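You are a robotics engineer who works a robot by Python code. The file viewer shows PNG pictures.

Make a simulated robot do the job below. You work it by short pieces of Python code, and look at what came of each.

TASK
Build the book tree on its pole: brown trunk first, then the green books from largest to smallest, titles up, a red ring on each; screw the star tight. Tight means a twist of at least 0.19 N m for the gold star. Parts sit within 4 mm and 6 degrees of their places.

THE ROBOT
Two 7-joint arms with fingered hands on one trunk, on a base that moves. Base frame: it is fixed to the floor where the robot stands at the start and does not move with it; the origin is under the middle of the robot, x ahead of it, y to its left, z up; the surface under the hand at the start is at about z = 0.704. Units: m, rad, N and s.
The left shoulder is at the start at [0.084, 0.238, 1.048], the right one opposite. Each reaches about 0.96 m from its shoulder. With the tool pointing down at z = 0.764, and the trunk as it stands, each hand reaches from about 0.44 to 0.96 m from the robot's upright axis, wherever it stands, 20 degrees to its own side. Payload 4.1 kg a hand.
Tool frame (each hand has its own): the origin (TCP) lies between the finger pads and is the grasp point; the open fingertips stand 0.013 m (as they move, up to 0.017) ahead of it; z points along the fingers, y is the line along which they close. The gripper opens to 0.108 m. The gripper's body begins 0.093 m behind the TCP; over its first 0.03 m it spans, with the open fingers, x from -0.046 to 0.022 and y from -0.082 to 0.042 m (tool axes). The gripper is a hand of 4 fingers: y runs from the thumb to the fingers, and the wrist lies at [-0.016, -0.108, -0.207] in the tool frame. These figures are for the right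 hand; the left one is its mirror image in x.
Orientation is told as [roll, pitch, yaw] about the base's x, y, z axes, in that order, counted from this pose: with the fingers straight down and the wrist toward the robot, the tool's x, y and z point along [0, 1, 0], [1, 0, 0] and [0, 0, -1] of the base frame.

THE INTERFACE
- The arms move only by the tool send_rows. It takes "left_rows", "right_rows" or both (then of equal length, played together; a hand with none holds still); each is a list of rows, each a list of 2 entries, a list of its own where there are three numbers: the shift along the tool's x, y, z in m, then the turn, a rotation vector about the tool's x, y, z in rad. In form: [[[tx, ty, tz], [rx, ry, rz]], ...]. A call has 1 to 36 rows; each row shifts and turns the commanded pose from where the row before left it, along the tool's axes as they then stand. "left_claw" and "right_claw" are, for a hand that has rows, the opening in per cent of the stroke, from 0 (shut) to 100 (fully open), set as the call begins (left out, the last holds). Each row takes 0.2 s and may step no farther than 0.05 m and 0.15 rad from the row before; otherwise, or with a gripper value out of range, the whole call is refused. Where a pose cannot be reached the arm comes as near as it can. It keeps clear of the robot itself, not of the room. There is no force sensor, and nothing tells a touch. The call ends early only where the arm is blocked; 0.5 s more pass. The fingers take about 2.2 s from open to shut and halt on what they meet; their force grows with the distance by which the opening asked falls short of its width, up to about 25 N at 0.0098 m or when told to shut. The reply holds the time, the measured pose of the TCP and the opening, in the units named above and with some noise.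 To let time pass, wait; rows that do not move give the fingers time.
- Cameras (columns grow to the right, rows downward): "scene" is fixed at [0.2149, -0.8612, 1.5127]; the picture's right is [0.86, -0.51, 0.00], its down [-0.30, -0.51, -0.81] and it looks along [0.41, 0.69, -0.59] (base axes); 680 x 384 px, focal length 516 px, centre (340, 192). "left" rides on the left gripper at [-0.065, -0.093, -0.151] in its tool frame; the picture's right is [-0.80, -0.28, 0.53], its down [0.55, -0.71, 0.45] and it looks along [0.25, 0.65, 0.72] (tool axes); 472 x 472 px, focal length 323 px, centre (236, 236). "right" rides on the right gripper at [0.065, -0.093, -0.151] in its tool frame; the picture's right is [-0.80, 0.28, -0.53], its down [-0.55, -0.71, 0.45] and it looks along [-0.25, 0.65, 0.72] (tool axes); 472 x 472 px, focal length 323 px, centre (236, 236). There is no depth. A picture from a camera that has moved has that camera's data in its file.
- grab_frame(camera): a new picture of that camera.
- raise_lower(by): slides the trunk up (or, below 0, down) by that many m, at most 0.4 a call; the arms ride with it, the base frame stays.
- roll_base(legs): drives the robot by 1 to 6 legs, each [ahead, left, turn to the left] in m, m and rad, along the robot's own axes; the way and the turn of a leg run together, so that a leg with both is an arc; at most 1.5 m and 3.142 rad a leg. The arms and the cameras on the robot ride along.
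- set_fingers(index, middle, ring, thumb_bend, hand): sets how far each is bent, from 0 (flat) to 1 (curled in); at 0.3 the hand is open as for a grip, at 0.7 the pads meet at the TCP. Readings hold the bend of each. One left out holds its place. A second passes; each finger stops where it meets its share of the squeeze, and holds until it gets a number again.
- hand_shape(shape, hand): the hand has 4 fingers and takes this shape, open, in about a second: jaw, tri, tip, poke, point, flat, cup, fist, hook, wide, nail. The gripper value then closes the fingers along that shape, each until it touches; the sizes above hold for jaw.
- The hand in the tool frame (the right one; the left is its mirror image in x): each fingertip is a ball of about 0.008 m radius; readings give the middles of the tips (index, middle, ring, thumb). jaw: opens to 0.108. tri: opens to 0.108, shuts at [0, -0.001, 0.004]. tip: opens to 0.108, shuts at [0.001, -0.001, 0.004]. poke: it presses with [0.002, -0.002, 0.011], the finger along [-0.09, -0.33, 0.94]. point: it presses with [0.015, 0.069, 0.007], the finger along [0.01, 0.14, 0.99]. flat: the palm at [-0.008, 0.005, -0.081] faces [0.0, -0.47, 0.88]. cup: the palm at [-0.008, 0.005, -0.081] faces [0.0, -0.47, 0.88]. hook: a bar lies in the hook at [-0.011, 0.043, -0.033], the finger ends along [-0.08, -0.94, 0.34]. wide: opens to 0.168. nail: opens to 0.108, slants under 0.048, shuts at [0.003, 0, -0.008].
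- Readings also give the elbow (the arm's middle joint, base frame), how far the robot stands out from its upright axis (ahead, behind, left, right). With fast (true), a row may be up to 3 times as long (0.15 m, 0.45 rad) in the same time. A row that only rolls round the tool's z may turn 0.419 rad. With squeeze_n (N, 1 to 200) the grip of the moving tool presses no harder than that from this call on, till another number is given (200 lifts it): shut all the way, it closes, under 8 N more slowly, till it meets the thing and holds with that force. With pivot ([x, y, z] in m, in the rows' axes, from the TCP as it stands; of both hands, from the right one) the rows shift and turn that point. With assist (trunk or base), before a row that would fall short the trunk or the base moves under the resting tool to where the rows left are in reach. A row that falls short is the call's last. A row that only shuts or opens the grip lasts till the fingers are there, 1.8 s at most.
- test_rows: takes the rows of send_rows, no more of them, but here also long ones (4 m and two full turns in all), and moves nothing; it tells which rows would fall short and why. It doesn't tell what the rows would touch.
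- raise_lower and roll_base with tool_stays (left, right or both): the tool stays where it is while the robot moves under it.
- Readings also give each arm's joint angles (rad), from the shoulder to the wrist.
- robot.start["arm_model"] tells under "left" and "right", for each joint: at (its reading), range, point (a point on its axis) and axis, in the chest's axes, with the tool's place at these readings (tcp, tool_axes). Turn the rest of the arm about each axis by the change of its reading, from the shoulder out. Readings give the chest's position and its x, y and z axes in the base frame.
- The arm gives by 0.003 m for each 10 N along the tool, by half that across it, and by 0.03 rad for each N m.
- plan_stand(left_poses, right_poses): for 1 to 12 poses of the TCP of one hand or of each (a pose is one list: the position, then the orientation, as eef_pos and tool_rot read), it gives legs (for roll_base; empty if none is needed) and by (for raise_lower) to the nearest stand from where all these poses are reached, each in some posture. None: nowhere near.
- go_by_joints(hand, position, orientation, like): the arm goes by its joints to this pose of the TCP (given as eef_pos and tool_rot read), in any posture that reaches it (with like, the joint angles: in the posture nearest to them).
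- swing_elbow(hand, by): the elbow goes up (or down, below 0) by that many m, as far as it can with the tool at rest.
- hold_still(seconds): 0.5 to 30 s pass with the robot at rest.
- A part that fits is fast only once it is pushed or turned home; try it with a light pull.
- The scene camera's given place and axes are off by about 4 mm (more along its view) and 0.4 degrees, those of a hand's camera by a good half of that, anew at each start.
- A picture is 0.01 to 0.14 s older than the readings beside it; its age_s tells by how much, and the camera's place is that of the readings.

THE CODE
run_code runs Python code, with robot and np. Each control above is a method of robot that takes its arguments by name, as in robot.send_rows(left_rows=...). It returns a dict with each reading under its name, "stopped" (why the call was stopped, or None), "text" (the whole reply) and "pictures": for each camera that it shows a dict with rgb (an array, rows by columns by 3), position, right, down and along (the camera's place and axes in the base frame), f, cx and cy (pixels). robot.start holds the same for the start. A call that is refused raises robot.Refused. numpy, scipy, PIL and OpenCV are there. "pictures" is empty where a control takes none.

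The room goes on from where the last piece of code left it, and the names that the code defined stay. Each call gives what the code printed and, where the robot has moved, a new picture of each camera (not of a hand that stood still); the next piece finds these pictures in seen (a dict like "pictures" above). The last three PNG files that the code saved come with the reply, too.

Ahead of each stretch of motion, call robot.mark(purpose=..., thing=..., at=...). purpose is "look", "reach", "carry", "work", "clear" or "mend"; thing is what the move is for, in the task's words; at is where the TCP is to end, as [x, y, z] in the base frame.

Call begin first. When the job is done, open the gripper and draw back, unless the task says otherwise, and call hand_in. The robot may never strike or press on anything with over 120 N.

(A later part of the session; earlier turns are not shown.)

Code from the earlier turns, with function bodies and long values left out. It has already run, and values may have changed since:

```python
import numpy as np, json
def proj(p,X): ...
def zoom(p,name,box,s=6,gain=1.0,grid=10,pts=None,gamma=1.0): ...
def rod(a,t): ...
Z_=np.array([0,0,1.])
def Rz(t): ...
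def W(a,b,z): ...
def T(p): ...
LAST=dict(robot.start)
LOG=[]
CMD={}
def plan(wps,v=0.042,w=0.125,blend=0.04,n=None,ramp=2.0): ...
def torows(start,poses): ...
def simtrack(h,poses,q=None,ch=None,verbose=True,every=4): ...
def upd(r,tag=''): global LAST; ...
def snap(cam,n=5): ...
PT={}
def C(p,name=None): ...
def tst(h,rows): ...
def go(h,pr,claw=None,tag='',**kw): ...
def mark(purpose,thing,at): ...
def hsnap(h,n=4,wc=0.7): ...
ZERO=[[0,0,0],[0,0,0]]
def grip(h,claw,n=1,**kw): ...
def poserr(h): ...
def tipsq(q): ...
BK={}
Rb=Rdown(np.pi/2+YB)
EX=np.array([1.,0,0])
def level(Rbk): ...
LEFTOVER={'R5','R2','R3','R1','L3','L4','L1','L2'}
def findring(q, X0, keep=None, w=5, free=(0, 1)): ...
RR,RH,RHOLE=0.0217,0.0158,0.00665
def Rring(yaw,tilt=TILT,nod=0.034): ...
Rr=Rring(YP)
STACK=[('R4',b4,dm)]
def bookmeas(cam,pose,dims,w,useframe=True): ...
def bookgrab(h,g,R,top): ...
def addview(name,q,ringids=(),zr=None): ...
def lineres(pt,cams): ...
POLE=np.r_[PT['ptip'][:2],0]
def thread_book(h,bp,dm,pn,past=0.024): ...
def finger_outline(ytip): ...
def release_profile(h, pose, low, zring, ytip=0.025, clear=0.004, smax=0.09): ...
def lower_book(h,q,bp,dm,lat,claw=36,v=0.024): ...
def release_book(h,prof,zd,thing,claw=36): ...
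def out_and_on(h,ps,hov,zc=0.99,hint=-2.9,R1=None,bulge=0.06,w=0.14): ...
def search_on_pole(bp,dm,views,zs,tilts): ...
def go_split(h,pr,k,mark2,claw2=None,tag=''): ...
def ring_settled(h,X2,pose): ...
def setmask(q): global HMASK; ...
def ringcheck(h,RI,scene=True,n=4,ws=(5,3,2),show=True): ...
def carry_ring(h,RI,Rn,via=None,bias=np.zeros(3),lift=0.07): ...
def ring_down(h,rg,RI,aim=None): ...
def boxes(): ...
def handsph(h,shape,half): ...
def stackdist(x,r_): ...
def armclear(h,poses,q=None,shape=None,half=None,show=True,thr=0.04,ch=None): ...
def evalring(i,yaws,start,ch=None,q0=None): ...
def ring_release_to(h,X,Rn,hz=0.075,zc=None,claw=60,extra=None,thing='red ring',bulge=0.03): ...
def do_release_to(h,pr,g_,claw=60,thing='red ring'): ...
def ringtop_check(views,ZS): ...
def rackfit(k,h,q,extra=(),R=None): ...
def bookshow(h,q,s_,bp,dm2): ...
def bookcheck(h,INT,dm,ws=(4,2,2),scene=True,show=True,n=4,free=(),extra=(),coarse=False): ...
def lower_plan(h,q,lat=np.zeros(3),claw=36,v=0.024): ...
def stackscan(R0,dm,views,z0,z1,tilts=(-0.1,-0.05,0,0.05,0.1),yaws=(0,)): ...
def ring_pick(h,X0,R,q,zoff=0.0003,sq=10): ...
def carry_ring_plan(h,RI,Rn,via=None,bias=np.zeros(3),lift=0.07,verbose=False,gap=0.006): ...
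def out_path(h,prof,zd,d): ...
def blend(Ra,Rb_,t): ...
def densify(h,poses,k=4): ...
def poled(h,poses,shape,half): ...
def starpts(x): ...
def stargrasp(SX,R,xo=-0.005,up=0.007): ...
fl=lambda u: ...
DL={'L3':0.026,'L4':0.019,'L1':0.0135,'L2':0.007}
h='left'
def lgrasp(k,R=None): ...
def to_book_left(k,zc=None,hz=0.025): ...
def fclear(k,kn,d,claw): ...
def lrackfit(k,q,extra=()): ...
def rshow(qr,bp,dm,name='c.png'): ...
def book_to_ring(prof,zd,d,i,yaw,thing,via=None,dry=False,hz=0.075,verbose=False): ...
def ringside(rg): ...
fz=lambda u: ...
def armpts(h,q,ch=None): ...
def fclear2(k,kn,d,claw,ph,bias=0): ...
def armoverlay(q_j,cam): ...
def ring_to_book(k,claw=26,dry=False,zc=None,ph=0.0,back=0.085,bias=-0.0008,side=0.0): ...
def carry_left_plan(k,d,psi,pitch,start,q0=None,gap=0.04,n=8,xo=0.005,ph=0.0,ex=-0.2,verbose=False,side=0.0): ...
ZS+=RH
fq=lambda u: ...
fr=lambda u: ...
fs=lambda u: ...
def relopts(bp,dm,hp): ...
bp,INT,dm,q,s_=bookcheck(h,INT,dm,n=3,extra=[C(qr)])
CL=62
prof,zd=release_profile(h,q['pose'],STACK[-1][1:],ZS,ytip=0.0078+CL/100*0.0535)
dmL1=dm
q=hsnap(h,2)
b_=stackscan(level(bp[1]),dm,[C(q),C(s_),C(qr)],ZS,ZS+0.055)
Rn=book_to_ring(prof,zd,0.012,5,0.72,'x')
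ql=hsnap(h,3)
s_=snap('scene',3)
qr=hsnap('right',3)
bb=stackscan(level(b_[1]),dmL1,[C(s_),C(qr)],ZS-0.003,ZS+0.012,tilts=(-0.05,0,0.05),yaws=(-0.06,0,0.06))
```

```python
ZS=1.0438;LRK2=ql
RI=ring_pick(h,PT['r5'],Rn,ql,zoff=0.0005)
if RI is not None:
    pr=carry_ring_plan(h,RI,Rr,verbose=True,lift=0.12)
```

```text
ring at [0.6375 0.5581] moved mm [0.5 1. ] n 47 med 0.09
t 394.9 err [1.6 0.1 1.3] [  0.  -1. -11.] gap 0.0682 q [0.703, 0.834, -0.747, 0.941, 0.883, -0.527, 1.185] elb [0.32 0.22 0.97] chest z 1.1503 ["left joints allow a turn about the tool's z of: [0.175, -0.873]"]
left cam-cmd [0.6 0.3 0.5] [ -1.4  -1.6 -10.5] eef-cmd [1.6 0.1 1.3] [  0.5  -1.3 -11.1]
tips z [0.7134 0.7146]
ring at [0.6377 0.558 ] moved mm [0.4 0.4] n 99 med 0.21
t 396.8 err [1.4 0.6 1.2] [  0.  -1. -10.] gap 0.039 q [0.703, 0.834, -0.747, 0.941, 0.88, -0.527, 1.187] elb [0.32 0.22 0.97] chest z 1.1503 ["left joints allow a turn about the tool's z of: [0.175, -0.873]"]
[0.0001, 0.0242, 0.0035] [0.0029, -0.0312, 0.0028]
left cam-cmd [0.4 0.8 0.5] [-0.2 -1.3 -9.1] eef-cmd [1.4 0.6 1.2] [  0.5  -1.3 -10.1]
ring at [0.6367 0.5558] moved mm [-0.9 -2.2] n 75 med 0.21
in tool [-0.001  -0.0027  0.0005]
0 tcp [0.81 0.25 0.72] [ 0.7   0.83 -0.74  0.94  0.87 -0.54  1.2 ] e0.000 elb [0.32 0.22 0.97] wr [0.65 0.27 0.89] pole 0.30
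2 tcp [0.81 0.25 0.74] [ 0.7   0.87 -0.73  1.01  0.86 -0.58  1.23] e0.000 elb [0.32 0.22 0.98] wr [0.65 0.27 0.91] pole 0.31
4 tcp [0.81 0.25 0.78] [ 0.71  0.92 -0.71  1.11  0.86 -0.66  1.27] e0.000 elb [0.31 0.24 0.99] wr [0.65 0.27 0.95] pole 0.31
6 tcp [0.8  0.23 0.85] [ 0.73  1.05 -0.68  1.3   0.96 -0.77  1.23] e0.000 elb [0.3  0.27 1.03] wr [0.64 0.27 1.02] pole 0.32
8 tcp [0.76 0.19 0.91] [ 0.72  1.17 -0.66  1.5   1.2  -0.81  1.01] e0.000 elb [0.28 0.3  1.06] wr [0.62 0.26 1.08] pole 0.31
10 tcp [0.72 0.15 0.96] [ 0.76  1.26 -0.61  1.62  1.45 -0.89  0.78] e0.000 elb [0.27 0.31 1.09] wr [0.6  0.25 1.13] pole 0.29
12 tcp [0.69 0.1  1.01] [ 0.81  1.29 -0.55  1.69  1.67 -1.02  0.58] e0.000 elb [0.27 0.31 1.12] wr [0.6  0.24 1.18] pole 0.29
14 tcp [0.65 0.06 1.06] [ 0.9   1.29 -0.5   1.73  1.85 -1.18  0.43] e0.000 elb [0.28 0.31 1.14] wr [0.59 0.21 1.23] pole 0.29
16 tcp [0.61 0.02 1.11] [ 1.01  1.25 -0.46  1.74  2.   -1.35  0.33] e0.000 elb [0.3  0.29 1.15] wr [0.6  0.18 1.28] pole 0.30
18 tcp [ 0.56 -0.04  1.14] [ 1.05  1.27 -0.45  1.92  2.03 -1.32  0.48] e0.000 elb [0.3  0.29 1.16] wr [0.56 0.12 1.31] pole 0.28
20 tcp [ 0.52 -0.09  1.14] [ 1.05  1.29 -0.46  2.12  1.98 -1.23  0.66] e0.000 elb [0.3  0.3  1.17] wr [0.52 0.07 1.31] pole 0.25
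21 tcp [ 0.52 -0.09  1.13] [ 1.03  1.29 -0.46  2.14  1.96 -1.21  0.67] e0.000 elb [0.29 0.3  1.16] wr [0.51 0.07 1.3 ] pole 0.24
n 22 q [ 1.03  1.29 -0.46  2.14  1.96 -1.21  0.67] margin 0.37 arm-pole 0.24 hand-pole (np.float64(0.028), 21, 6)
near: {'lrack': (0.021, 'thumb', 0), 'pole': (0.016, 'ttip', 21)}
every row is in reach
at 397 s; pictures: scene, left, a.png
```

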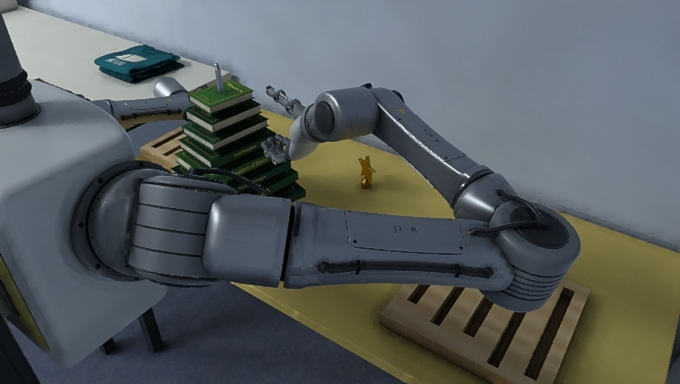

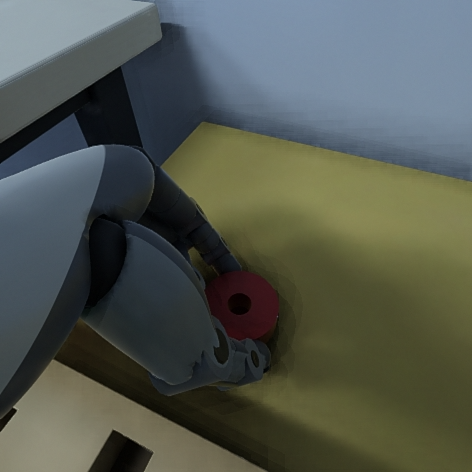

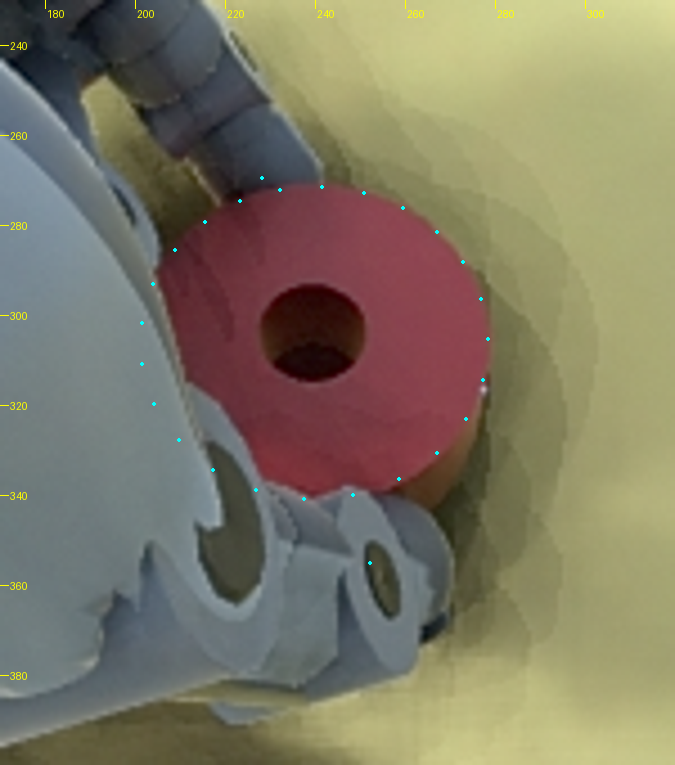

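```python
for e in LOG[-40:]:
    if e[0] in('to ring','at ring','grip','ring over') and e[1].get('left_shape')=='tip':print(e[0],e[1]['time_s'],e[1]['left_finger_gap'],e[1]['left_fingertips'])
r=tst(h,[ZERO]);print(r['text'])
print(LAST['text'])
```

```text
to ring 311.4 0.0677 [[0.0001, 0.04, 0.004], [0.0097, -0.0048, -0.0512], [0.0277, -0.0073, -0.0599], [0.0033, -0.0399, 0.0031]]
at ring 313.1 0.0678 [[-0.0011, 0.0393, 0.0048], [0.0097, -0.0048, -0.0512], [0.0277, -0.0073, -0.0599], [0.0033, -0.0399, 0.0031]]
grip 316.6 0.0343 [[-0.0005, 0.0225, 0.0042], [0.0098, -0.0025, -0.0618], [0.027, -0.0044, -0.0702], [0.0024, -0.0322, 0.0028]]
ring over 321.2 0.0347 [[-0.001, 0.0217, 0.0051], [0.0093, -0.0035, -0.063], [0.027, -0.0044, -0.0702], [0.0031, -0.0311, 0.003]]
grip 325.9 0.068 [[-0.0002, 0.0402, 0.0041], [0.0094, -0.0039, -0.0512], [0.0271, -0.0082, -0.0598], [0.0041, -0.0419, 0.0031]]
to ring 354.2 0.0668 [[-0.0002, 0.04, 0.0045], [0.0093, -0.0036, -0.0515], [0.0267, -0.0084, -0.0583], [0.004, -0.0396, 0.003]]
at ring 355.7 0.0668 [[-0.0002, 0.04, 0.0045], [0.0093, -0.0036, -0.0515], [0.0267, -0.0084, -0.0583], [0.004, -0.0396, 0.003]]
grip 359.0 0.0341 [[0.0, 0.021, 0.004], [0.0084, -0.0031, -0.0645], [0.0271, -0.0037, -0.0708], [0.0033, -0.0313, 0.0036]]
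ring over 363.7 0.0348 [[-0.0011, 0.0207, 0.0037], [0.0084, -0.0031, -0.0645], [0.0271, -0.0037, -0.0708], [0.0026, -0.0307, 0.0034]]
grip 368.8 0.0671 [[-0.0002, 0.0399, 0.0043], [0.0087, -0.0035, -0.0516], [0.0264, -0.0074, -0.06], [0.0039, -0.0402, 0.0029]]
to ring 393.3 0.0682 [[0.0002, 0.0404, 0.0044], [0.0098, -0.0042, -0.0505], [0.0272, -0.0077, -0.0595], [0.0043, -0.0412, 0.003]]
at ring 394.9 0.0682 [[-0.0009, 0.0399, 0.0045], [0.0098, -0.0042, -0.0505], [0.0272, -0.0077, -0.0595], [0.0043, -0.0412, 0.003]]
grip 396.8 0.039 [[0.0001, 0.0242, 0.0035], [0.0102, -0.0052, -0.0509], [0.0272, -0.0077, -0.0595], [0.0029, -0.0312, 0.0028]]
every row is in reach
left fingertips at the last pose, as now bent (base frame): [[0.649, 0.578, 0.713], [0.604, 0.57, 0.755], [0.584, 0.574, 0.754], [0.623, 0.529, 0.714]]
time_s: 396.8
left_eef_pos: [0.6376, 0.5588, 0.7186]
left_tool_rot: [-0.561, 0.033, 1.134]
left_finger_gap: 0.039
left_shape: tip
left_bend: [0.57, 0.93, 0.95, 0.53]
left_fingertips: [[0.0001, 0.0242, 0.0035], [0.0102, -0.0052, -0.0509], [0.0272, -0.0077, -0.0595], [0.0029, -0.0312, 0.0028]]
left_joint angles: [0.703, 0.834, -0.747, 0.941, 0.88, -0.527, 1.187]
left_elbow: [0.2012, 0.3289, 0.9707]
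right_eef_pos: [0.5523, -0.0469, 1.0554]
right_tool_rot: [3.078, 1.503, 1.689]
right_finger_gap: 0.0942
right_shape: jaw
right_bend: [0.35, 0.36, 0.36, 0.35]
right_fingertips: [[0.0093, 0.0544, 0.0047], [-0.0106, 0.0547, 0.0038], [-0.0277, 0.0541, -0.0004], [-0.0058, -0.0538, 0.0032]]
right_joint angles: [0.951, 1.103, -0.845, 2.185, -1.536, 0.737, -0.176]
right_elbow: [0.6231, -0.5855, 1.0913]
left joints allow a turn about the tool's z of: [0.175, -0.873]
trunk travel left (down, up): [-0.651, 0.289]
robot x, y, heading: [0.1095, -0.2408, 0.426]
stands out: [0.847, 0.289, 0.604, 0.601]
chest position: [0.1123, -0.2377, 1.1503]
chest axes: [[0.9111, 0.4121, -0.0039], [-0.4121, 0.9111, -0.0004], [0.0034, 0.002, 1.0]]
at 397 s; pictures: scene
```

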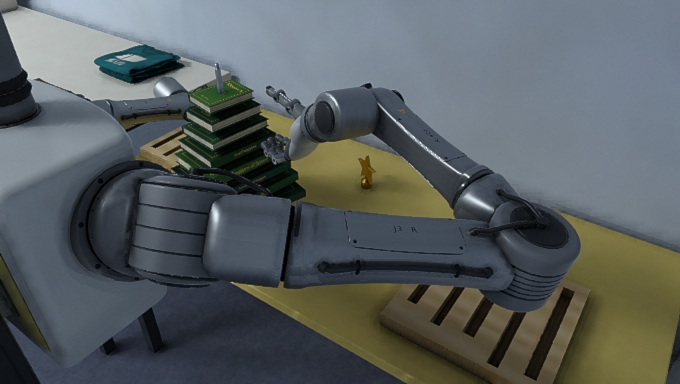

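```python
r=upd(robot.hold_still(seconds=0.8),'hold');print(r['time_s'],r['left_finger_gap'],r['left_fingertips'])
q3=hsnap(h,3);X3=findring(q3,np.r_[0.6367,0.5558,0.7182],w=5);hp=q3['pose'];RI=(hp[1].T@(X3-hp[0]),hp[1].T@Z_);print('in tool',RI[0])
pr=carry_ring_plan(h,RI,Rr,lift=0.12)
```

```text
397.6 0.0371 [[-0.0009, 0.0226, 0.004], [0.0109, -0.0037, -0.0595], [0.0267, -0.0071, -0.0677], [0.0032, -0.0302, 0.0032]]
left cam-cmd [ 1.  -0.2 -0. ] [-0.8 -0.4 -9.5] eef-cmd [1.1 0.3 0.8] [ -0.9   0.4 -11.1]
ring at [0.6369 0.5551] moved mm [ 0.2 -0.7] n 78 med 0.14
in tool [-0.0013 -0.0029  0.0003]
n 22 q [ 1.03  1.28 -0.46  2.14  1.96 -1.21  0.67] margin 0.37 arm-pole 0.24 hand-pole (np.float64(0.028), 21, 6)
near: {'lrack': (0.021, 'thumb', 0), 'pole': (0.015, 'ttip', 21)}
every row is in reach
at 398 s; pictures: scene
```

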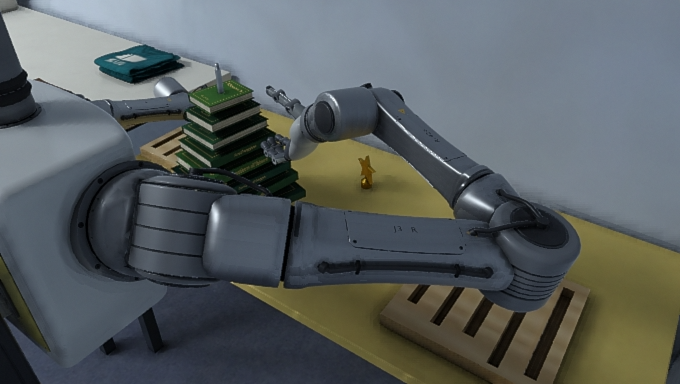

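```python
mark('carry','red ring',np.r_[pr[0][-1][0][:2],ZS+RH])
r=go(h,pr,tag='ring over')
rg,RI,q,s_=ringcheck(h,RI);ringside(rg)
```

```text
t 403.3 err [-0.9 -0.9 -1.4] [ 1. -1. -5.] gap 0.0352 q [1.038, 1.302, -0.475, 2.157, 1.972, -1.19, 0.67] elb [0.29 0.3  1.17] chest z 1.1475 ["left joints allow a turn about the tool's z of: [2.094, -2.967]"]
left cam-cmd [-1.4  0.4 -1.8] [-1.2 -0.2 -3.4] eef-cmd [-0.9 -0.9 -1.4] [ 1.1 -1.1 -5.1]
ring fit n [73, 48, 18, 57] med 0.13
bottom hole - pole mm [-1.4  0.4] z 1.1138 tilt [0.4 0.9] in tool [-0.0021 -0.0036 -0.0012] [-0.517 -0.038 -0.855]
right cam-cmd [-1.6 -1.8  0.1] [-1.6  1.6  0.7] eef-cmd [-1.9  0.1 -1.1] [-2.5  0.2  3.7]
at 403 s; pictures: scene, left, a.png, b.png, c.png
```

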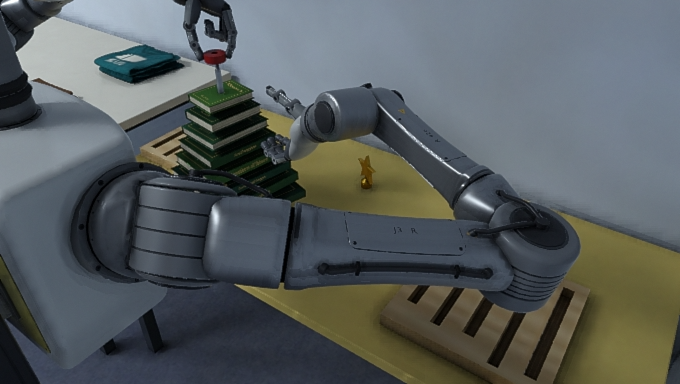

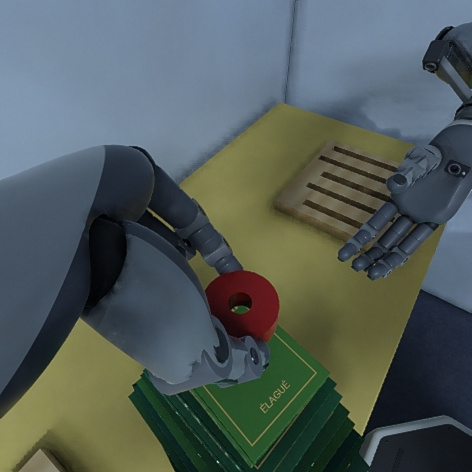

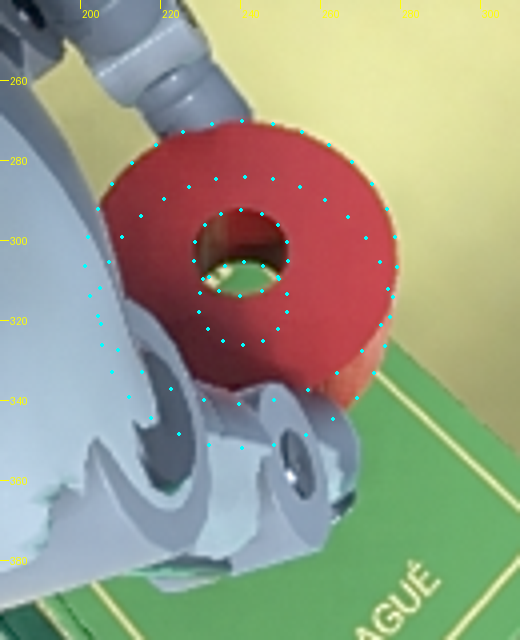

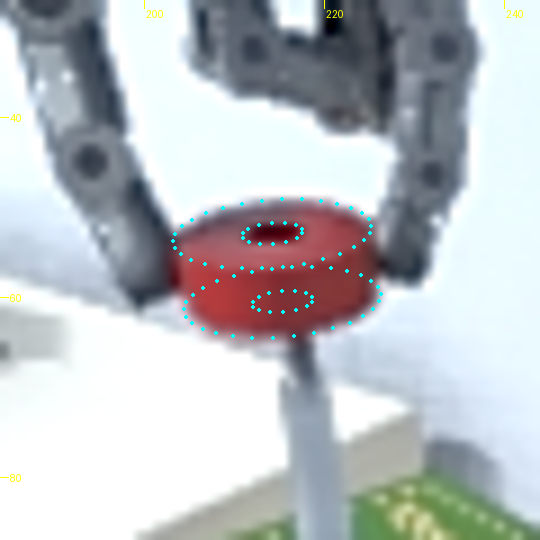

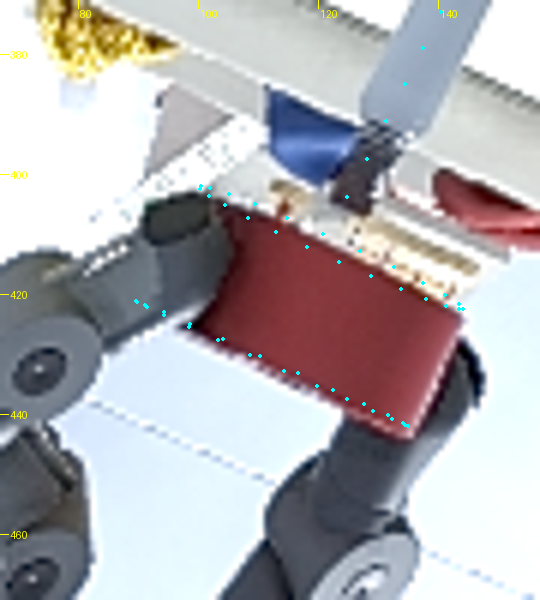

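```python
rg,RI,q,s_=ring_down(h,rg,RI)
ZSn=ZS+0.016;b=BK['L2']
for ph in(0,-0.08,-0.15,-0.22):
    d=0.007;pit=0.8*ph+0.02;Rend=Rz(-0.2)@Rb@rod(EX,np.pi/2+pit);c_in=np.array([0.005,-0.0015,0])+rod(EX,-pit)@np.array([0,0,b['W']/2-d])
    hw=(np.r_[POLE[:2],1.09]-Rend@c_in,Rend);off=hw[0][2]-(1.09-b['th']/2)
    Rg=Rb@rod(EX,ph);g=lgrasp('L2',Rg);qg,_,m=simtrack(h,[(g,Rg)]*3,q=[0.92,1.0,-1.05,1.6,0.9,-1.8,2.3],verbose=False)
    print('ph',ph,qg.round(2),end=' ');armclear(h,[(g,Rg),(g+0.03*Z_,Rg),(g+0.06*Z_,Rg)],q=qg,shape='jaw',half=0.015,thr=0.06)
    for cl in(20,26,40):
        prof_,zd_=release_profile(h,hw,STACK[-1][1:],ZSn,ytip=0.0078+cl/100*0.0535);print('   ',cl,'book bottom at opening %.3f'%(prof_[0,1]-off),prof_[:14:2,2].round(3))
```

```text
near: {'pole': (0.007, 'ttip', 8), 'stack': (0.003, 'itip', 8)}
t 405.6 err [ 0.3 -0.  -1. ] [ 1. -1. -5.] gap 0.0352 q [0.909, 1.283, -0.522, 2.204, 1.861, -1.101, 0.628] elb [0.28 0.3  1.13] chest z 1.1475 ["left joints allow a turn about the tool's z of: [3.316, -3.142]"]
left cam-cmd [ 2.  -0.2 -0.2] [-0.9 -0.6 -1.1] eef-cmd [ 0.3 -0.  -1. ] [ 1.1 -1.1 -5.1]
ring fit n [66, 13, 0] med 0.10
bottom hole - pole mm [0.7 0.2] z 1.0476 tilt [ 1.5 -2.9] in tool [-0.0031 -0.004  -0.0018] [-0.551  0.018 -0.834]
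ph 0 [ 0.9   0.98 -1.14  1.55  0.82 -1.77  2.32] near: {'stack': (0.043, 'fore', 0), 'L2': (0.003, 'ftip', 0), 'lrack': (0.025, 'itip', 0), 'table': (0.056, 'ftip', 0)}
    20 book bottom at opening 1.095 [0.032 0.03  0.027 0.024 0.023 0.02  0.014]
    26 book bottom at opening 1.098 [0.032 0.028 0.026 0.024 0.022 0.018 0.012]
    40 book bottom at opening 1.104 [0.03  0.026 0.024 0.023 0.02  0.018 0.012]
ph -0.08 [ 0.91  0.96 -1.19  1.54  0.77 -1.82  2.35] near: {'stack': (0.03, 'fore', 0), 'L2': (0.003, 'ttip', 0), 'lrack': (0.025, 'ttip', 0), 'table': (0.058, 'ftip', 0)}
    20 book bottom at opening 1.092 [0.028 0.026 0.025 0.022 0.021 0.017 0.009]
    26 book bottom at opening 1.095 [0.028 0.026 0.024 0.022 0.021 0.015 0.009]
    40 book bottom at opening 1.100 [0.026 0.023 0.022 0.02  0.017 0.013 0.008]
ph -0.15 [ 0.93  0.93 -1.22  1.53  0.73 -1.85  2.37] near: {'stack': (0.016, 'fore', 0), 'L2': (0.002, 'ttip', 0), 'lrack': (0.023, 'ttip', 0), 'table': (0.059, 'ftip', 0)}
    20 book bottom at opening 1.090 [0.026 0.024 0.023 0.021 0.018 0.012 0.007]
    26 book bottom at opening 1.092 [0.025 0.024 0.021 0.02  0.018 0.012 0.007]
    40 book bottom at opening 1.097 [0.023 0.022 0.021 0.018 0.014 0.009 0.005]
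ph -0.22 [ 0.94  0.91 -1.26  1.52  0.69 -1.89  2.38] near: {'stack': (0.003, 'fore', 0), 'L2': (0.002, 'ttip', 0), 'lrack': (0.021, 'ttip', 0)}
    20 book bottom at opening 1.088 [0.024 0.022 0.021 0.019 0.015 0.01  0.006]
    26 book bottom at opening 1.090 [0.023 0.022 0.021 0.018 0.014 0.01  0.004]
    40 book bottom at opening 1.096 [0.021 0.02  0.019 0.016 0.012 0.007 0.003]
at 406 s; pictures: scene, left, a.png
```

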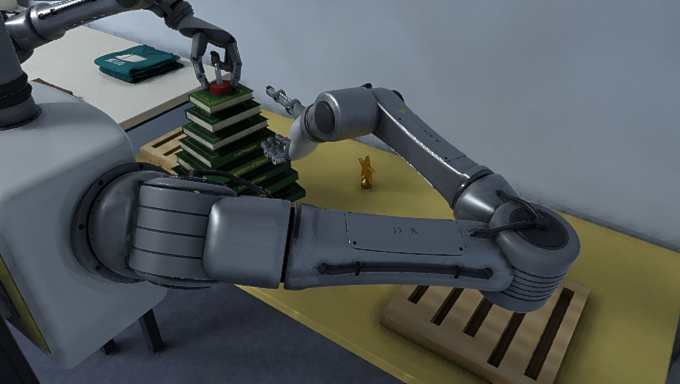

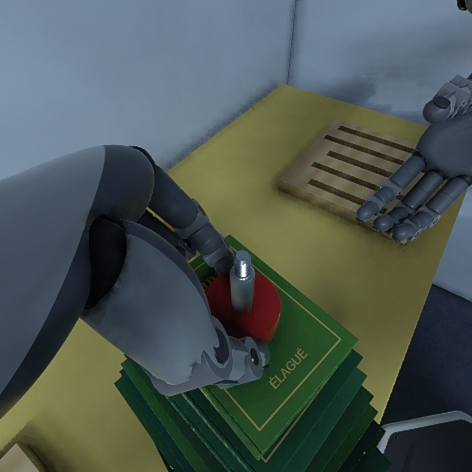

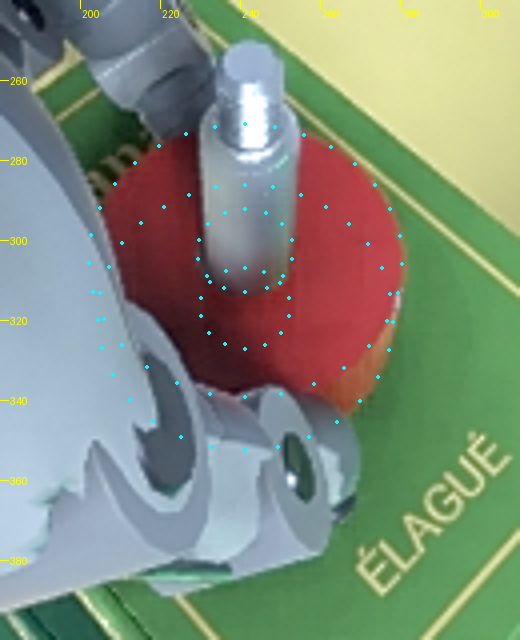

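```python
LPOLE2=hsnap(h,6)
DL['L2']=0.0078
g,Rg,q2=ring_to_book('L2',ph=-0.1,dry=True,side=0.02,bias=0.0)
P_,_,_=carry_left_plan('L2',DL['L2'],-0.2,-0.06,(g,Rg),q0=q2,ph=-0.1,verbose=True)
```

```text
left cam-cmd [ 2.  -0.2 -0.2] [-0.9 -0.6 -1.1] eef-cmd [ 0.3 -0.  -1. ] [ 1.1 -1.1 -5.1]
near: {'pole': (0.022, 'curl', 0), 'stack': (0.013, 'itip', 0)}
0 tcp [ 0.55 -0.05  1.13] [ 1.04  1.3  -0.47  2.    1.99 -1.26  0.57] e0.000 elb [0.29 0.3  1.16] wr [0.54 0.11 1.3 ] pole 0.27
2 tcp [ 0.56 -0.02  1.12] [ 1.03  1.39 -0.51  2.05  1.87 -1.23  0.74] e0.000 elb [0.27 0.31 1.18] wr [0.52 0.12 1.31] pole 0.27
4 tcp [0.58 0.02 1.11] [ 1.03  1.46 -0.58  2.09  1.71 -1.24  0.97] e0.000 elb [0.25 0.32 1.19] wr [0.51 0.13 1.31] pole 0.27
6 tcp [0.59 0.06 1.1 ] [ 1.05  1.49 -0.65  2.11  1.54 -1.3   1.19] e0.000 elb [0.24 0.32 1.2 ] wr [0.5  0.13 1.31] pole 0.26
8 tcp [0.61 0.09 1.09] [ 1.09  1.49 -0.73  2.1   1.39 -1.41  1.4 ] e0.000 elb [0.24 0.32 1.21] wr [0.51 0.13 1.3 ] pole 0.25
10 tcp [0.62 0.13 1.08] [ 1.13  1.46 -0.82  2.06  1.26 -1.55  1.58] e0.000 elb [0.25 0.32 1.2 ] wr [0.52 0.12 1.29] pole 0.23
12 tcp [0.63 0.15 1.02] [ 1.09  1.4  -0.94  2.04  1.09 -1.63  1.81] e0.000 elb [0.27 0.31 1.18] wr [0.55 0.11 1.23] pole 0.19
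14 tcp [0.64 0.17 0.95] [ 1.05  1.3  -1.07  1.96  0.95 -1.71  2.01] e0.000 elb [0.3  0.3  1.15] wr [0.57 0.09 1.16] pole 0.15
16 tcp [0.65 0.19 0.88] [ 1.02  1.17 -1.17  1.8   0.87 -1.77  2.19] e0.000 elb [0.32 0.27 1.11] wr [0.61 0.09 1.08] pole 0.15
18 tcp [0.66 0.19 0.81] [ 1.    1.03 -1.25  1.63  0.84 -1.83  2.35] e0.000 elb [0.35 0.24 1.07] wr [0.64 0.07 1.01] pole 0.15
19 tcp [0.66 0.19 0.8 ] [ 1.    1.01 -1.26  1.6   0.85 -1.84  2.39] e0.000 elb [0.35 0.24 1.07] wr [0.64 0.07 1.  ] pole 0.15
near: {}
near: {'stack': (0.026, 'fore', 20), 'L2': (0.003, 'ttip', 20), 'lrack': (0.023, 'ttip', 20)}
4 20 [ 1.    1.01 -1.26  1.6   0.85 -1.84  2.39] m 0.17 every row is in reach
0 tcp [0.66 0.19 0.78] [ 0.98  0.98 -1.29  1.56  0.83 -1.8   2.4 ] e0.000 elb [0.35 0.23 1.06] wr [0.64 0.07 0.97] pole 0.15
3 tcp [0.65 0.18 0.85] [ 1.04  1.13 -1.21  1.73  0.98 -1.77  2.28] e0.000 elb [0.34 0.26 1.11] wr [0.63 0.09 1.06] pole 0.16
6 tcp [0.63 0.15 0.94] [ 1.11  1.29 -1.04  1.8   1.36 -1.67  2.06] e0.000 elb [0.3  0.29 1.16] wr [0.61 0.14 1.17] pole 0.19
9 tcp [0.6  0.11 1.02] [ 1.19  1.37 -0.92  1.74  1.81 -1.68  1.96] e0.000 elb [0.29 0.3  1.2 ] wr [0.61 0.18 1.24] pole 0.26
12 tcp [0.57 0.05 1.09] [ 1.19  1.43 -0.82  1.7   2.22 -1.64  1.99] e0.000 elb [0.27 0.31 1.21] wr [0.59 0.2  1.27] pole 0.32
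15 tcp [ 0.54 -0.01  1.15] [ 1.13  1.48 -0.73  1.8   2.54 -1.45  2.07] e0.000 elb [0.25 0.32 1.21] wr [0.56 0.19 1.27] pole 0.32
18 tcp [ 0.53 -0.07  1.13] [ 1.13  1.44 -0.73  1.94  2.48 -1.31  2.18] e0.000 elb [0.26 0.31 1.2 ] wr [0.55 0.13 1.25] pole 0.27
psi -0.2 n 19 q [ 1.13  1.44 -0.73  1.94  2.48 -1.31  2.18] margin 0.18 near: {'stack': (0.028, 'fore', 0), 'L2': (-0.002, 'ttip', 0), 'lrack': (0.033, 'ttip', 0), 'pole': (0.009, 'ftip', 18)}
0 [0.607 0.185 0.722] [0.698 0.202 0.788]
2 [0.605 0.179 0.77 ] [0.697 0.201 0.837]
4 [0.593 0.147 0.821] [0.688 0.195 0.889]
6 [0.574 0.108 0.882] [0.674 0.175 0.948]
8 [0.553 0.068 0.944] [0.656 0.148 1.004]
10 [0.53  0.028 1.006] [0.635 0.114 1.055]
12 [ 0.508 -0.011  1.065] [0.613 0.076 1.1  ]
14 [ 0.486 -0.048  1.122] [0.589 0.036 1.142]
16 [ 0.47  -0.106  1.134] [ 0.572 -0.023  1.153]
18 [ 0.465 -0.132  1.123] [ 0.567 -0.05   1.142]
at 406 s; pictures: scene
```

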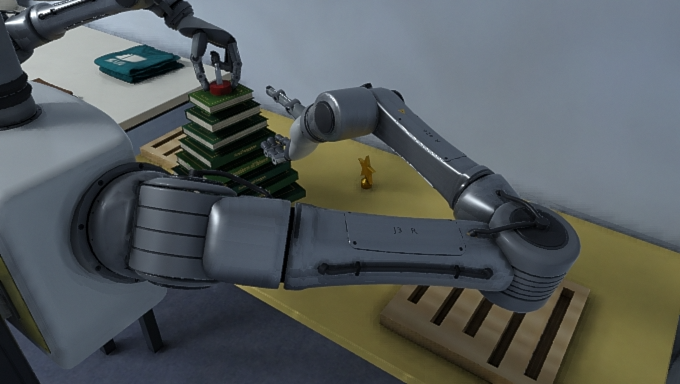

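```python
g,Rg,q2=ring_to_book('L2',claw=30,ph=-0.1,side=0.02,bias=0.0005);ZS+=0.016
q=hsnap(h,3);s_=snap('scene',3);ringtop_check([C(s_)],ZS);print(ZS)
b=BK['L2'];cq=C(q)
P=np.array([W(b['c'][0]+sa*b['L']/2,b['c'][1]+sb*b['th']/2+sa*b['L']/2*0.007,b['top']) for sa in np.linspace(-1,1,7) for sb in(-1,1)]+[W(b['c'][0],b['c'][1]-b['th']/2,b['top']-b['W']/2)])
zoom(q,'a.png',(150,200,400,420),4.5,2.2,gamma=0.7,grid=20,pts=proj(cq,np.vstack([P,tipsq(q)])))
print([T(x).round(4) for x in tipsq(q)],T(q['pose'][0]),b)
```

```text
near: {'pole': (0.022, 'curl', 0), 'stack': (0.013, 'itip', 0)}
near: {}
near: {'stack': (0.026, 'fore', 20), 'L2': (0.002, 'ttip', 20), 'lrack': (0.023, 'ttip', 20)}
4 20 [ 1.    1.01 -1.26  1.6   0.85 -1.84  2.38] m 0.17 every row is in reach
t 407.2 err [ 0.5  0.1 -0.7] [ 1. -1. -5.] gap 0.0714 q [0.911, 1.283, -0.522, 2.204, 1.861, -1.101, 0.628] elb [0.28 0.3  1.13] chest z 1.1475 ["left joints allow a turn about the tool's z of: [3.316, -3.142]"]
t 408.4 err [-0.7  0.6 -0.7] [ 1. -1. -3.] gap 0.0711 q [1.037, 1.288, -0.461, 2.009, 2.011, -1.265, 0.541] elb [0.29 0.3  1.16] chest z 1.1475 ["left joints allow a turn about the tool's z of: [1.745, -2.967]"]
cmd drift [-0.  -0.1  0.1]
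t 413.9 err [-0.4 -0.2 -0.9] [-3.  3. -4.] gap 0.033 q [0.929, 0.983, -1.155, 1.597, 0.773, -1.883, 2.339] elb [0.35 0.24 1.04] chest z 1.148 ["left joints allow a turn about the tool's z of: [1.92, -0.873]"]
left cam-cmd [ 0.6 -0.4 -2.6] [-1.3  3.4 -3.8] eef-cmd [-0.4 -0.2 -0.9] [-2.6  3.2 -4.4]
1.0598
[array([0.6665, 0.2179, 0.8005]), array([0.6475, 0.2185, 0.8006]), array([0.6306, 0.219 , 0.8055]), array([0.6559, 0.1692, 0.7964])] [0.6577 0.1938 0.8021] {'c': array([0.6527, 0.1935, 0.7784]), 'L': np.float64(0.09090768870021872), 'th': 0.0167, 'top': np.float64(0.7783501960279359), 'W': np.float64(0.06592341870197799)}
at 414 s; pictures: scene, left, c.png, a.png
```

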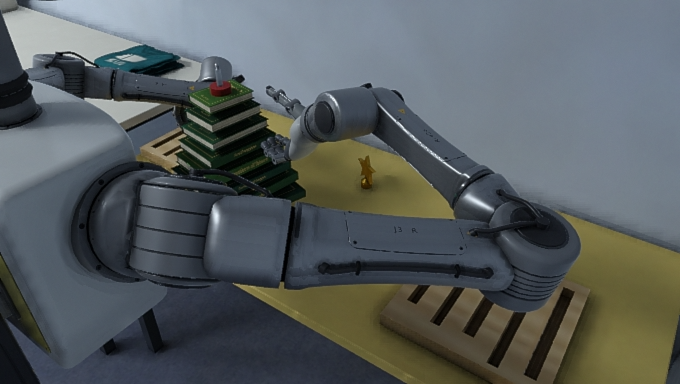

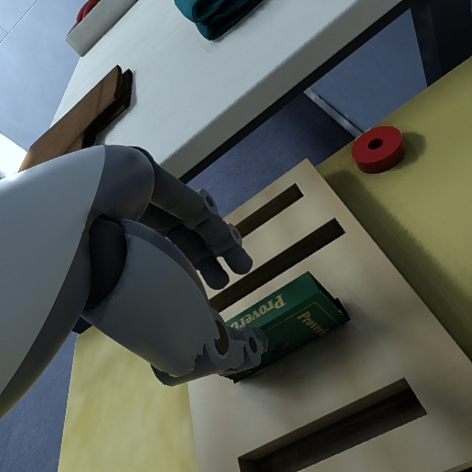

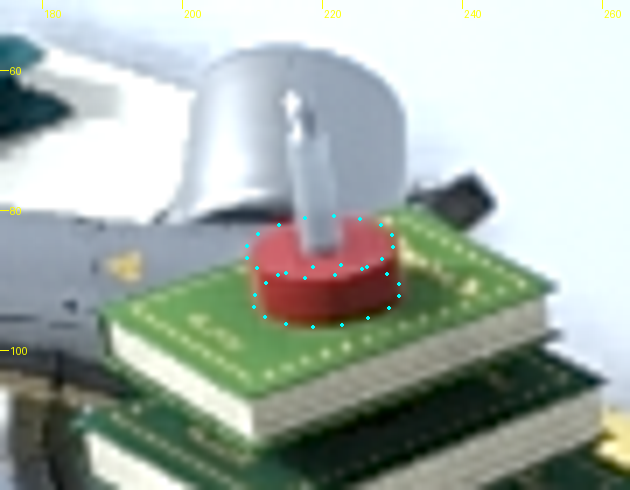

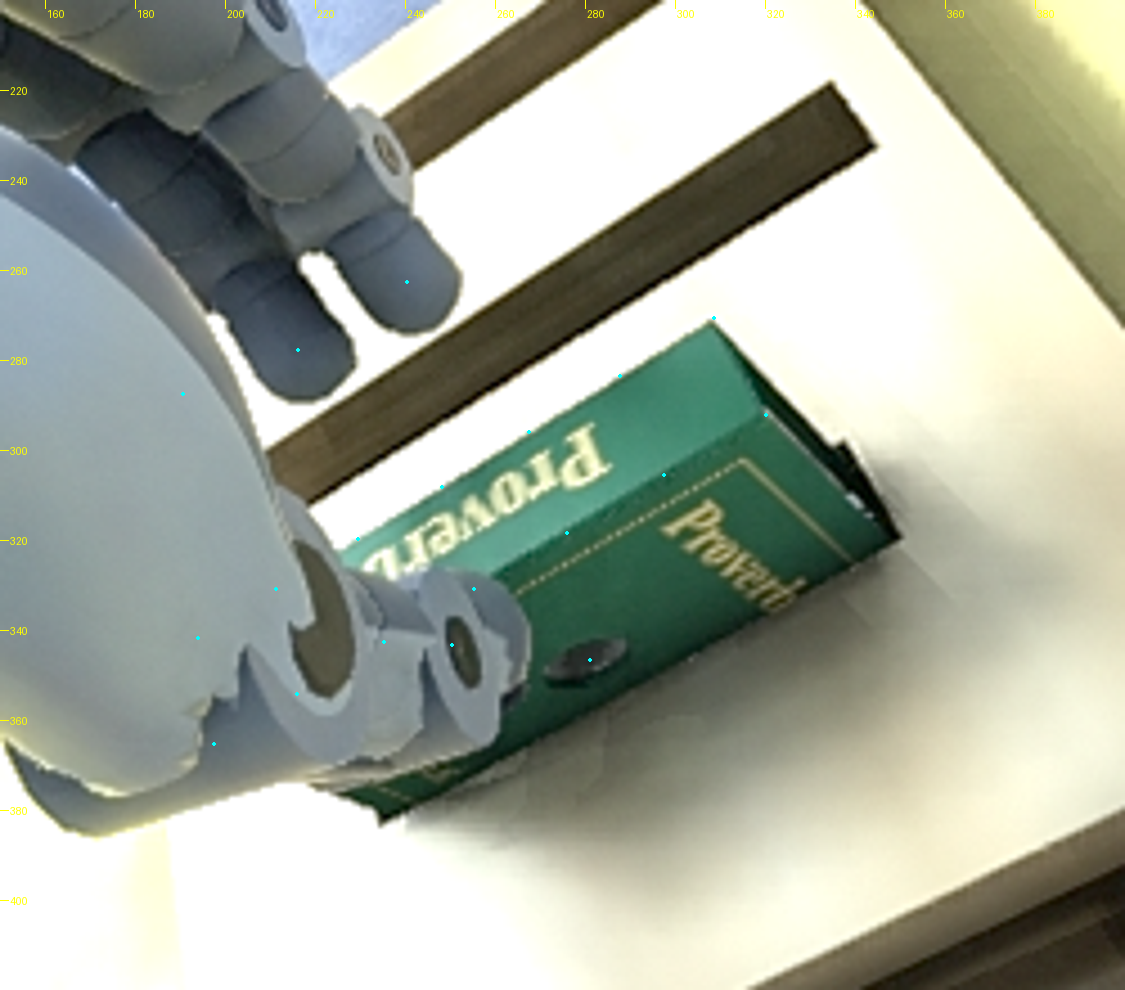

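```python
dm=(0.0905,0.066,0.0165,(0.0061,0.0058))
g=g+0.0005*Z_
ps=plan([CMD[h],(g,Rg)],v=0.013,ramp=1.3);r=go(h,(ps,torows(CMD[h],ps)),tag='book at')
assert poserr(h)<0.0035
q=hsnap(h,2);tp=tipsq(q);print([T(x).round(4) for x in tp])
assert tp[2][2]<BK['L2']['top']-0.003 and tp[3][2]>BK['L2']['top']-0.016
r=grip(h,0,squeeze_n=200);print(r[h+'_fingertips']);assert 0.008<r[h+'_finger_gap']<0.024
LEFTOVER.discard('L2')
P_,INT,_=carry_left_plan('L2',DL['L2'],-0.2,-0.065,CMD[h],ph=-0.1,side=0.0,xo=0.0055)
pr=(P_,torows(CMD[h],P_));print(tst(h,pr[1])['text'].split('\n')[0])
```

```text
t 415.1 err [ 1.4 -0.  -0.8] [-3.  3. -4.] gap 0.033 q [0.897, 0.946, -1.173, 1.545, 0.737, -1.836, 2.344] elb [0.35 0.23 1.03] chest z 1.148 ["left joints allow a turn about the tool's z of: [1.92, -0.873]"]
left cam-cmd [ 1.6  0.7 -2.4] [-3.   4.6 -4.5] eef-cmd [ 1.4 -0.  -0.8] [-2.6  3.2 -4.4]
[array([0.6676, 0.2179, 0.7683]), array([0.6486, 0.2186, 0.7684]), array([0.6318, 0.219 , 0.7733]), array([0.657 , 0.1693, 0.7642])]
t 416.4 err [ 1.6 -0.1 -0.4] [-2.  1. -6.] gap 0.0126 q [0.899, 0.946, -1.173, 1.545, 0.737, -1.836, 2.344] elb [0.35 0.23 1.03] chest z 1.148 ["left joints allow a turn about the tool's z of: [1.92, -0.873]"]
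[[-0.0078, 0.0144, 0.0044], [0.0101, 0.0142, 0.0038], [0.0269, 0.0142, 0.0012], [-0.0001, -0.0159, 0.0025]]
psi -0.2 n 19 q [ 1.05  1.4  -0.62  1.94  2.44 -1.35  2.23] margin 0.13 near: {'stack': (0.027, 'fore', 0), 'lrack': (0.033, 'ttip', 0), 'pole': (0.009, 'ftip', 18)}
every row is in reach
at 416 s; pictures: scene, left
```

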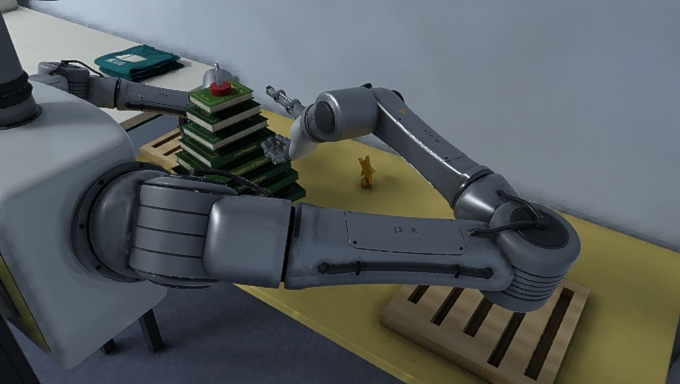

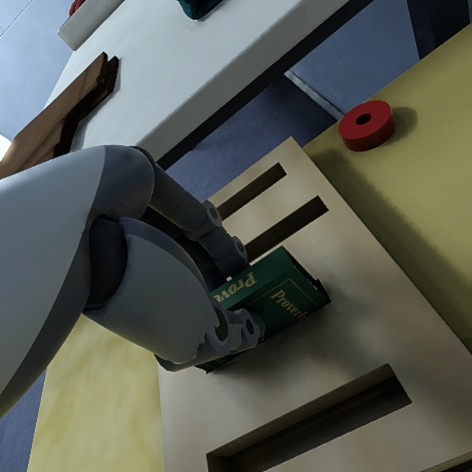

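```python
mark('carry','green book (smallest)',pr[0][-1][0])
r=go(h,pr,tag='book over');print(r[h+'_fingertips'])
qr=hsnap('right',3)
bp,INT,dm,q,s_=bookcheck(h,INT,dm,ws=(3,2,2),free=(),coarse=True,extra=[C(qr)]);rshow(qr,bp,dm)
```

```text
t 420.7 err [-1.9 -0.3  0.2] [ 0.  2. -3.] gap 0.0101 q [0.915, 1.323, -0.429, 1.969, 2.356, -1.419, 2.306] elb [0.27 0.31 1.15] chest z 1.1526 ["left joints allow a turn about the tool's z of: [5.236, -1.047]"]
[[-0.006, 0.0132, 0.0035], [0.0102, 0.0131, 0.0039], [0.0281, 0.0112, 0.0004], [0.0002, -0.0135, 0.0029]]
right cam-cmd [-1.8 -1.7  0.1] [-1.6  1.5  0.8] eef-cmd [-2.   0.3 -1.1] [-2.6  0.3  0.7]
left cam-cmd [-2.3  1.  -1.9] [ 0.4  4.1 -3.5] eef-cmd [-1.9 -0.3  0.2] [ 0.4  1.8 -2.7]
fit: n [188, 251, 224] med 0.54 dims [0.0905 0.066  0.0165 0.0061 0.0058]
fit: n [172, 251, 216] med 0.44 dims [0.0905 0.066  0.0165 0.0061 0.0058]
fit: n [188, 251, 225] med 0.54 dims [0.0905 0.066  0.0165 0.0061 0.0058]
fit: n [188, 251, 226] med 0.54 dims [0.0905 0.066  0.0165 0.0061 0.0058]
fit: n [189, 252, 222] med 0.53 dims [0.0905 0.066  0.0165 0.0061 0.0058]
fit: n [200, 252, 193] med 0.52 dims [0.0905 0.066  0.0165 0.0061 0.0058]
bottom hole - pole (table axes) mm [-1.8  4. ] z 1.1250 tilt deg [ 6.1 -1.1] in tool [ 0.0056 -0.0036  0.022 ] [ 3.8  0.5 -6. ]
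at 421 s; pictures: scene, left, b.png, a.png, c.png
```

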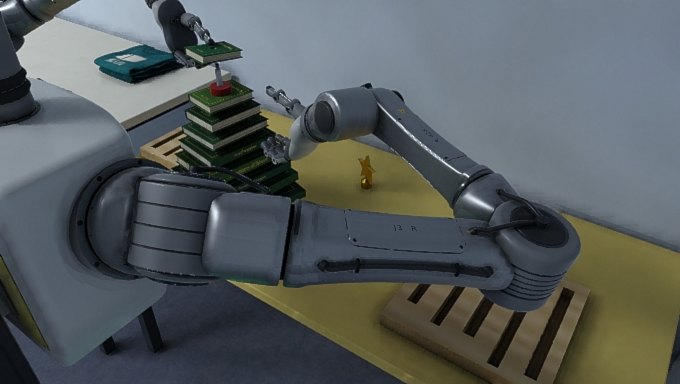

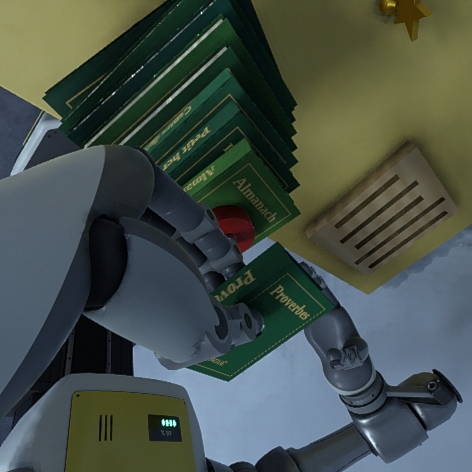

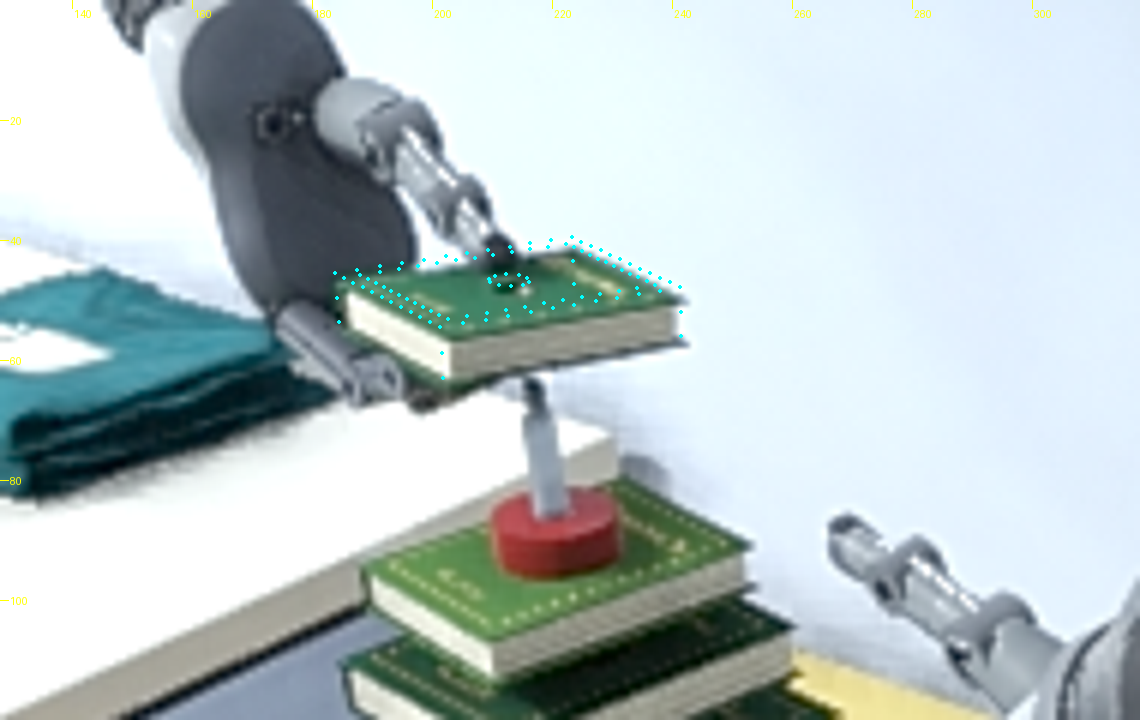

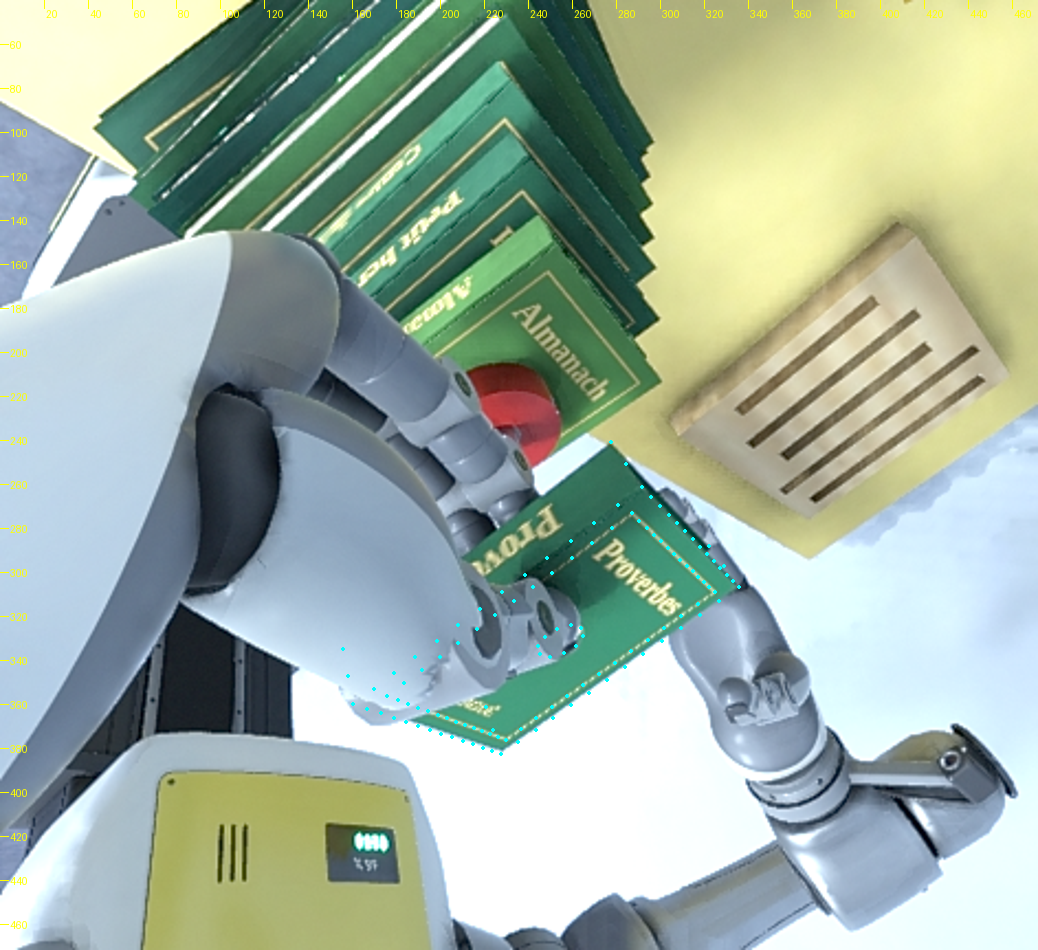

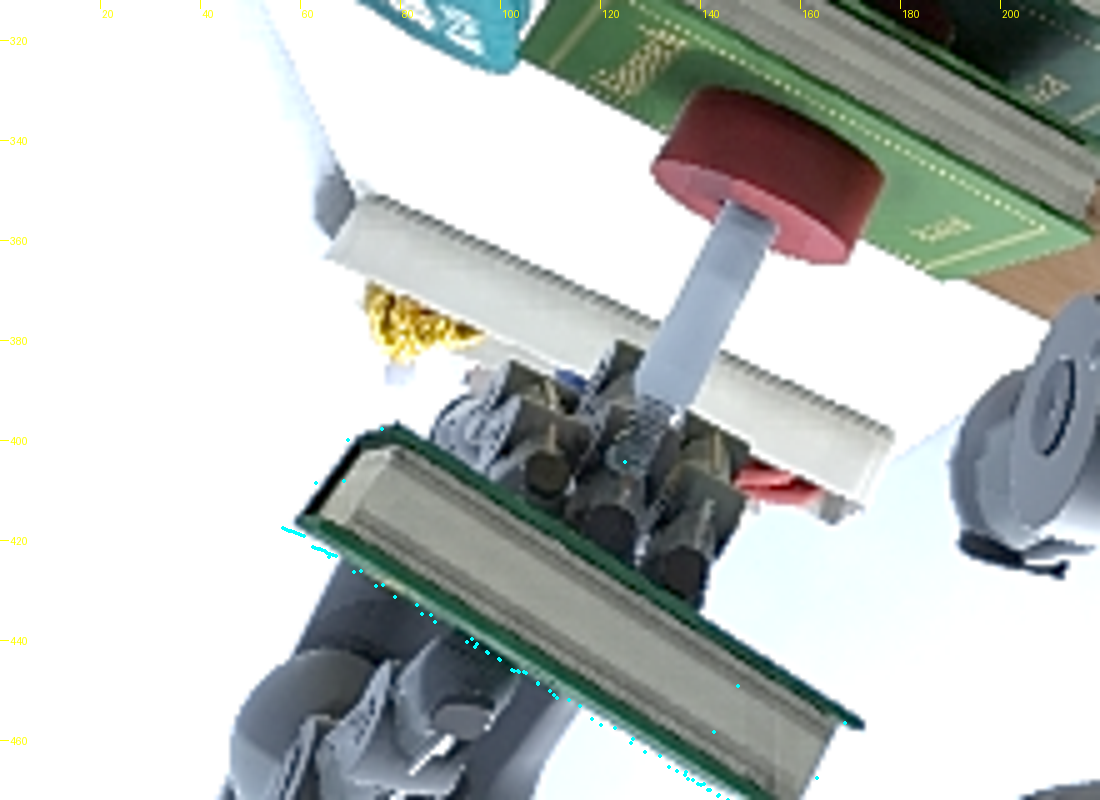

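```python
zoom(s_,'b.png',(175,30,255,75),14,1.6,gamma=0.7,grid=10)
zoom(q,'a.png',(180,230,350,390),6.5,2.0,gamma=0.7,grid=20)
zoom(qr,'c.png',(50,385,185,472),8,1.6,gamma=0.7,grid=20)
```

```text
at 421 s; pictures: b.png, a.png, c.png
```

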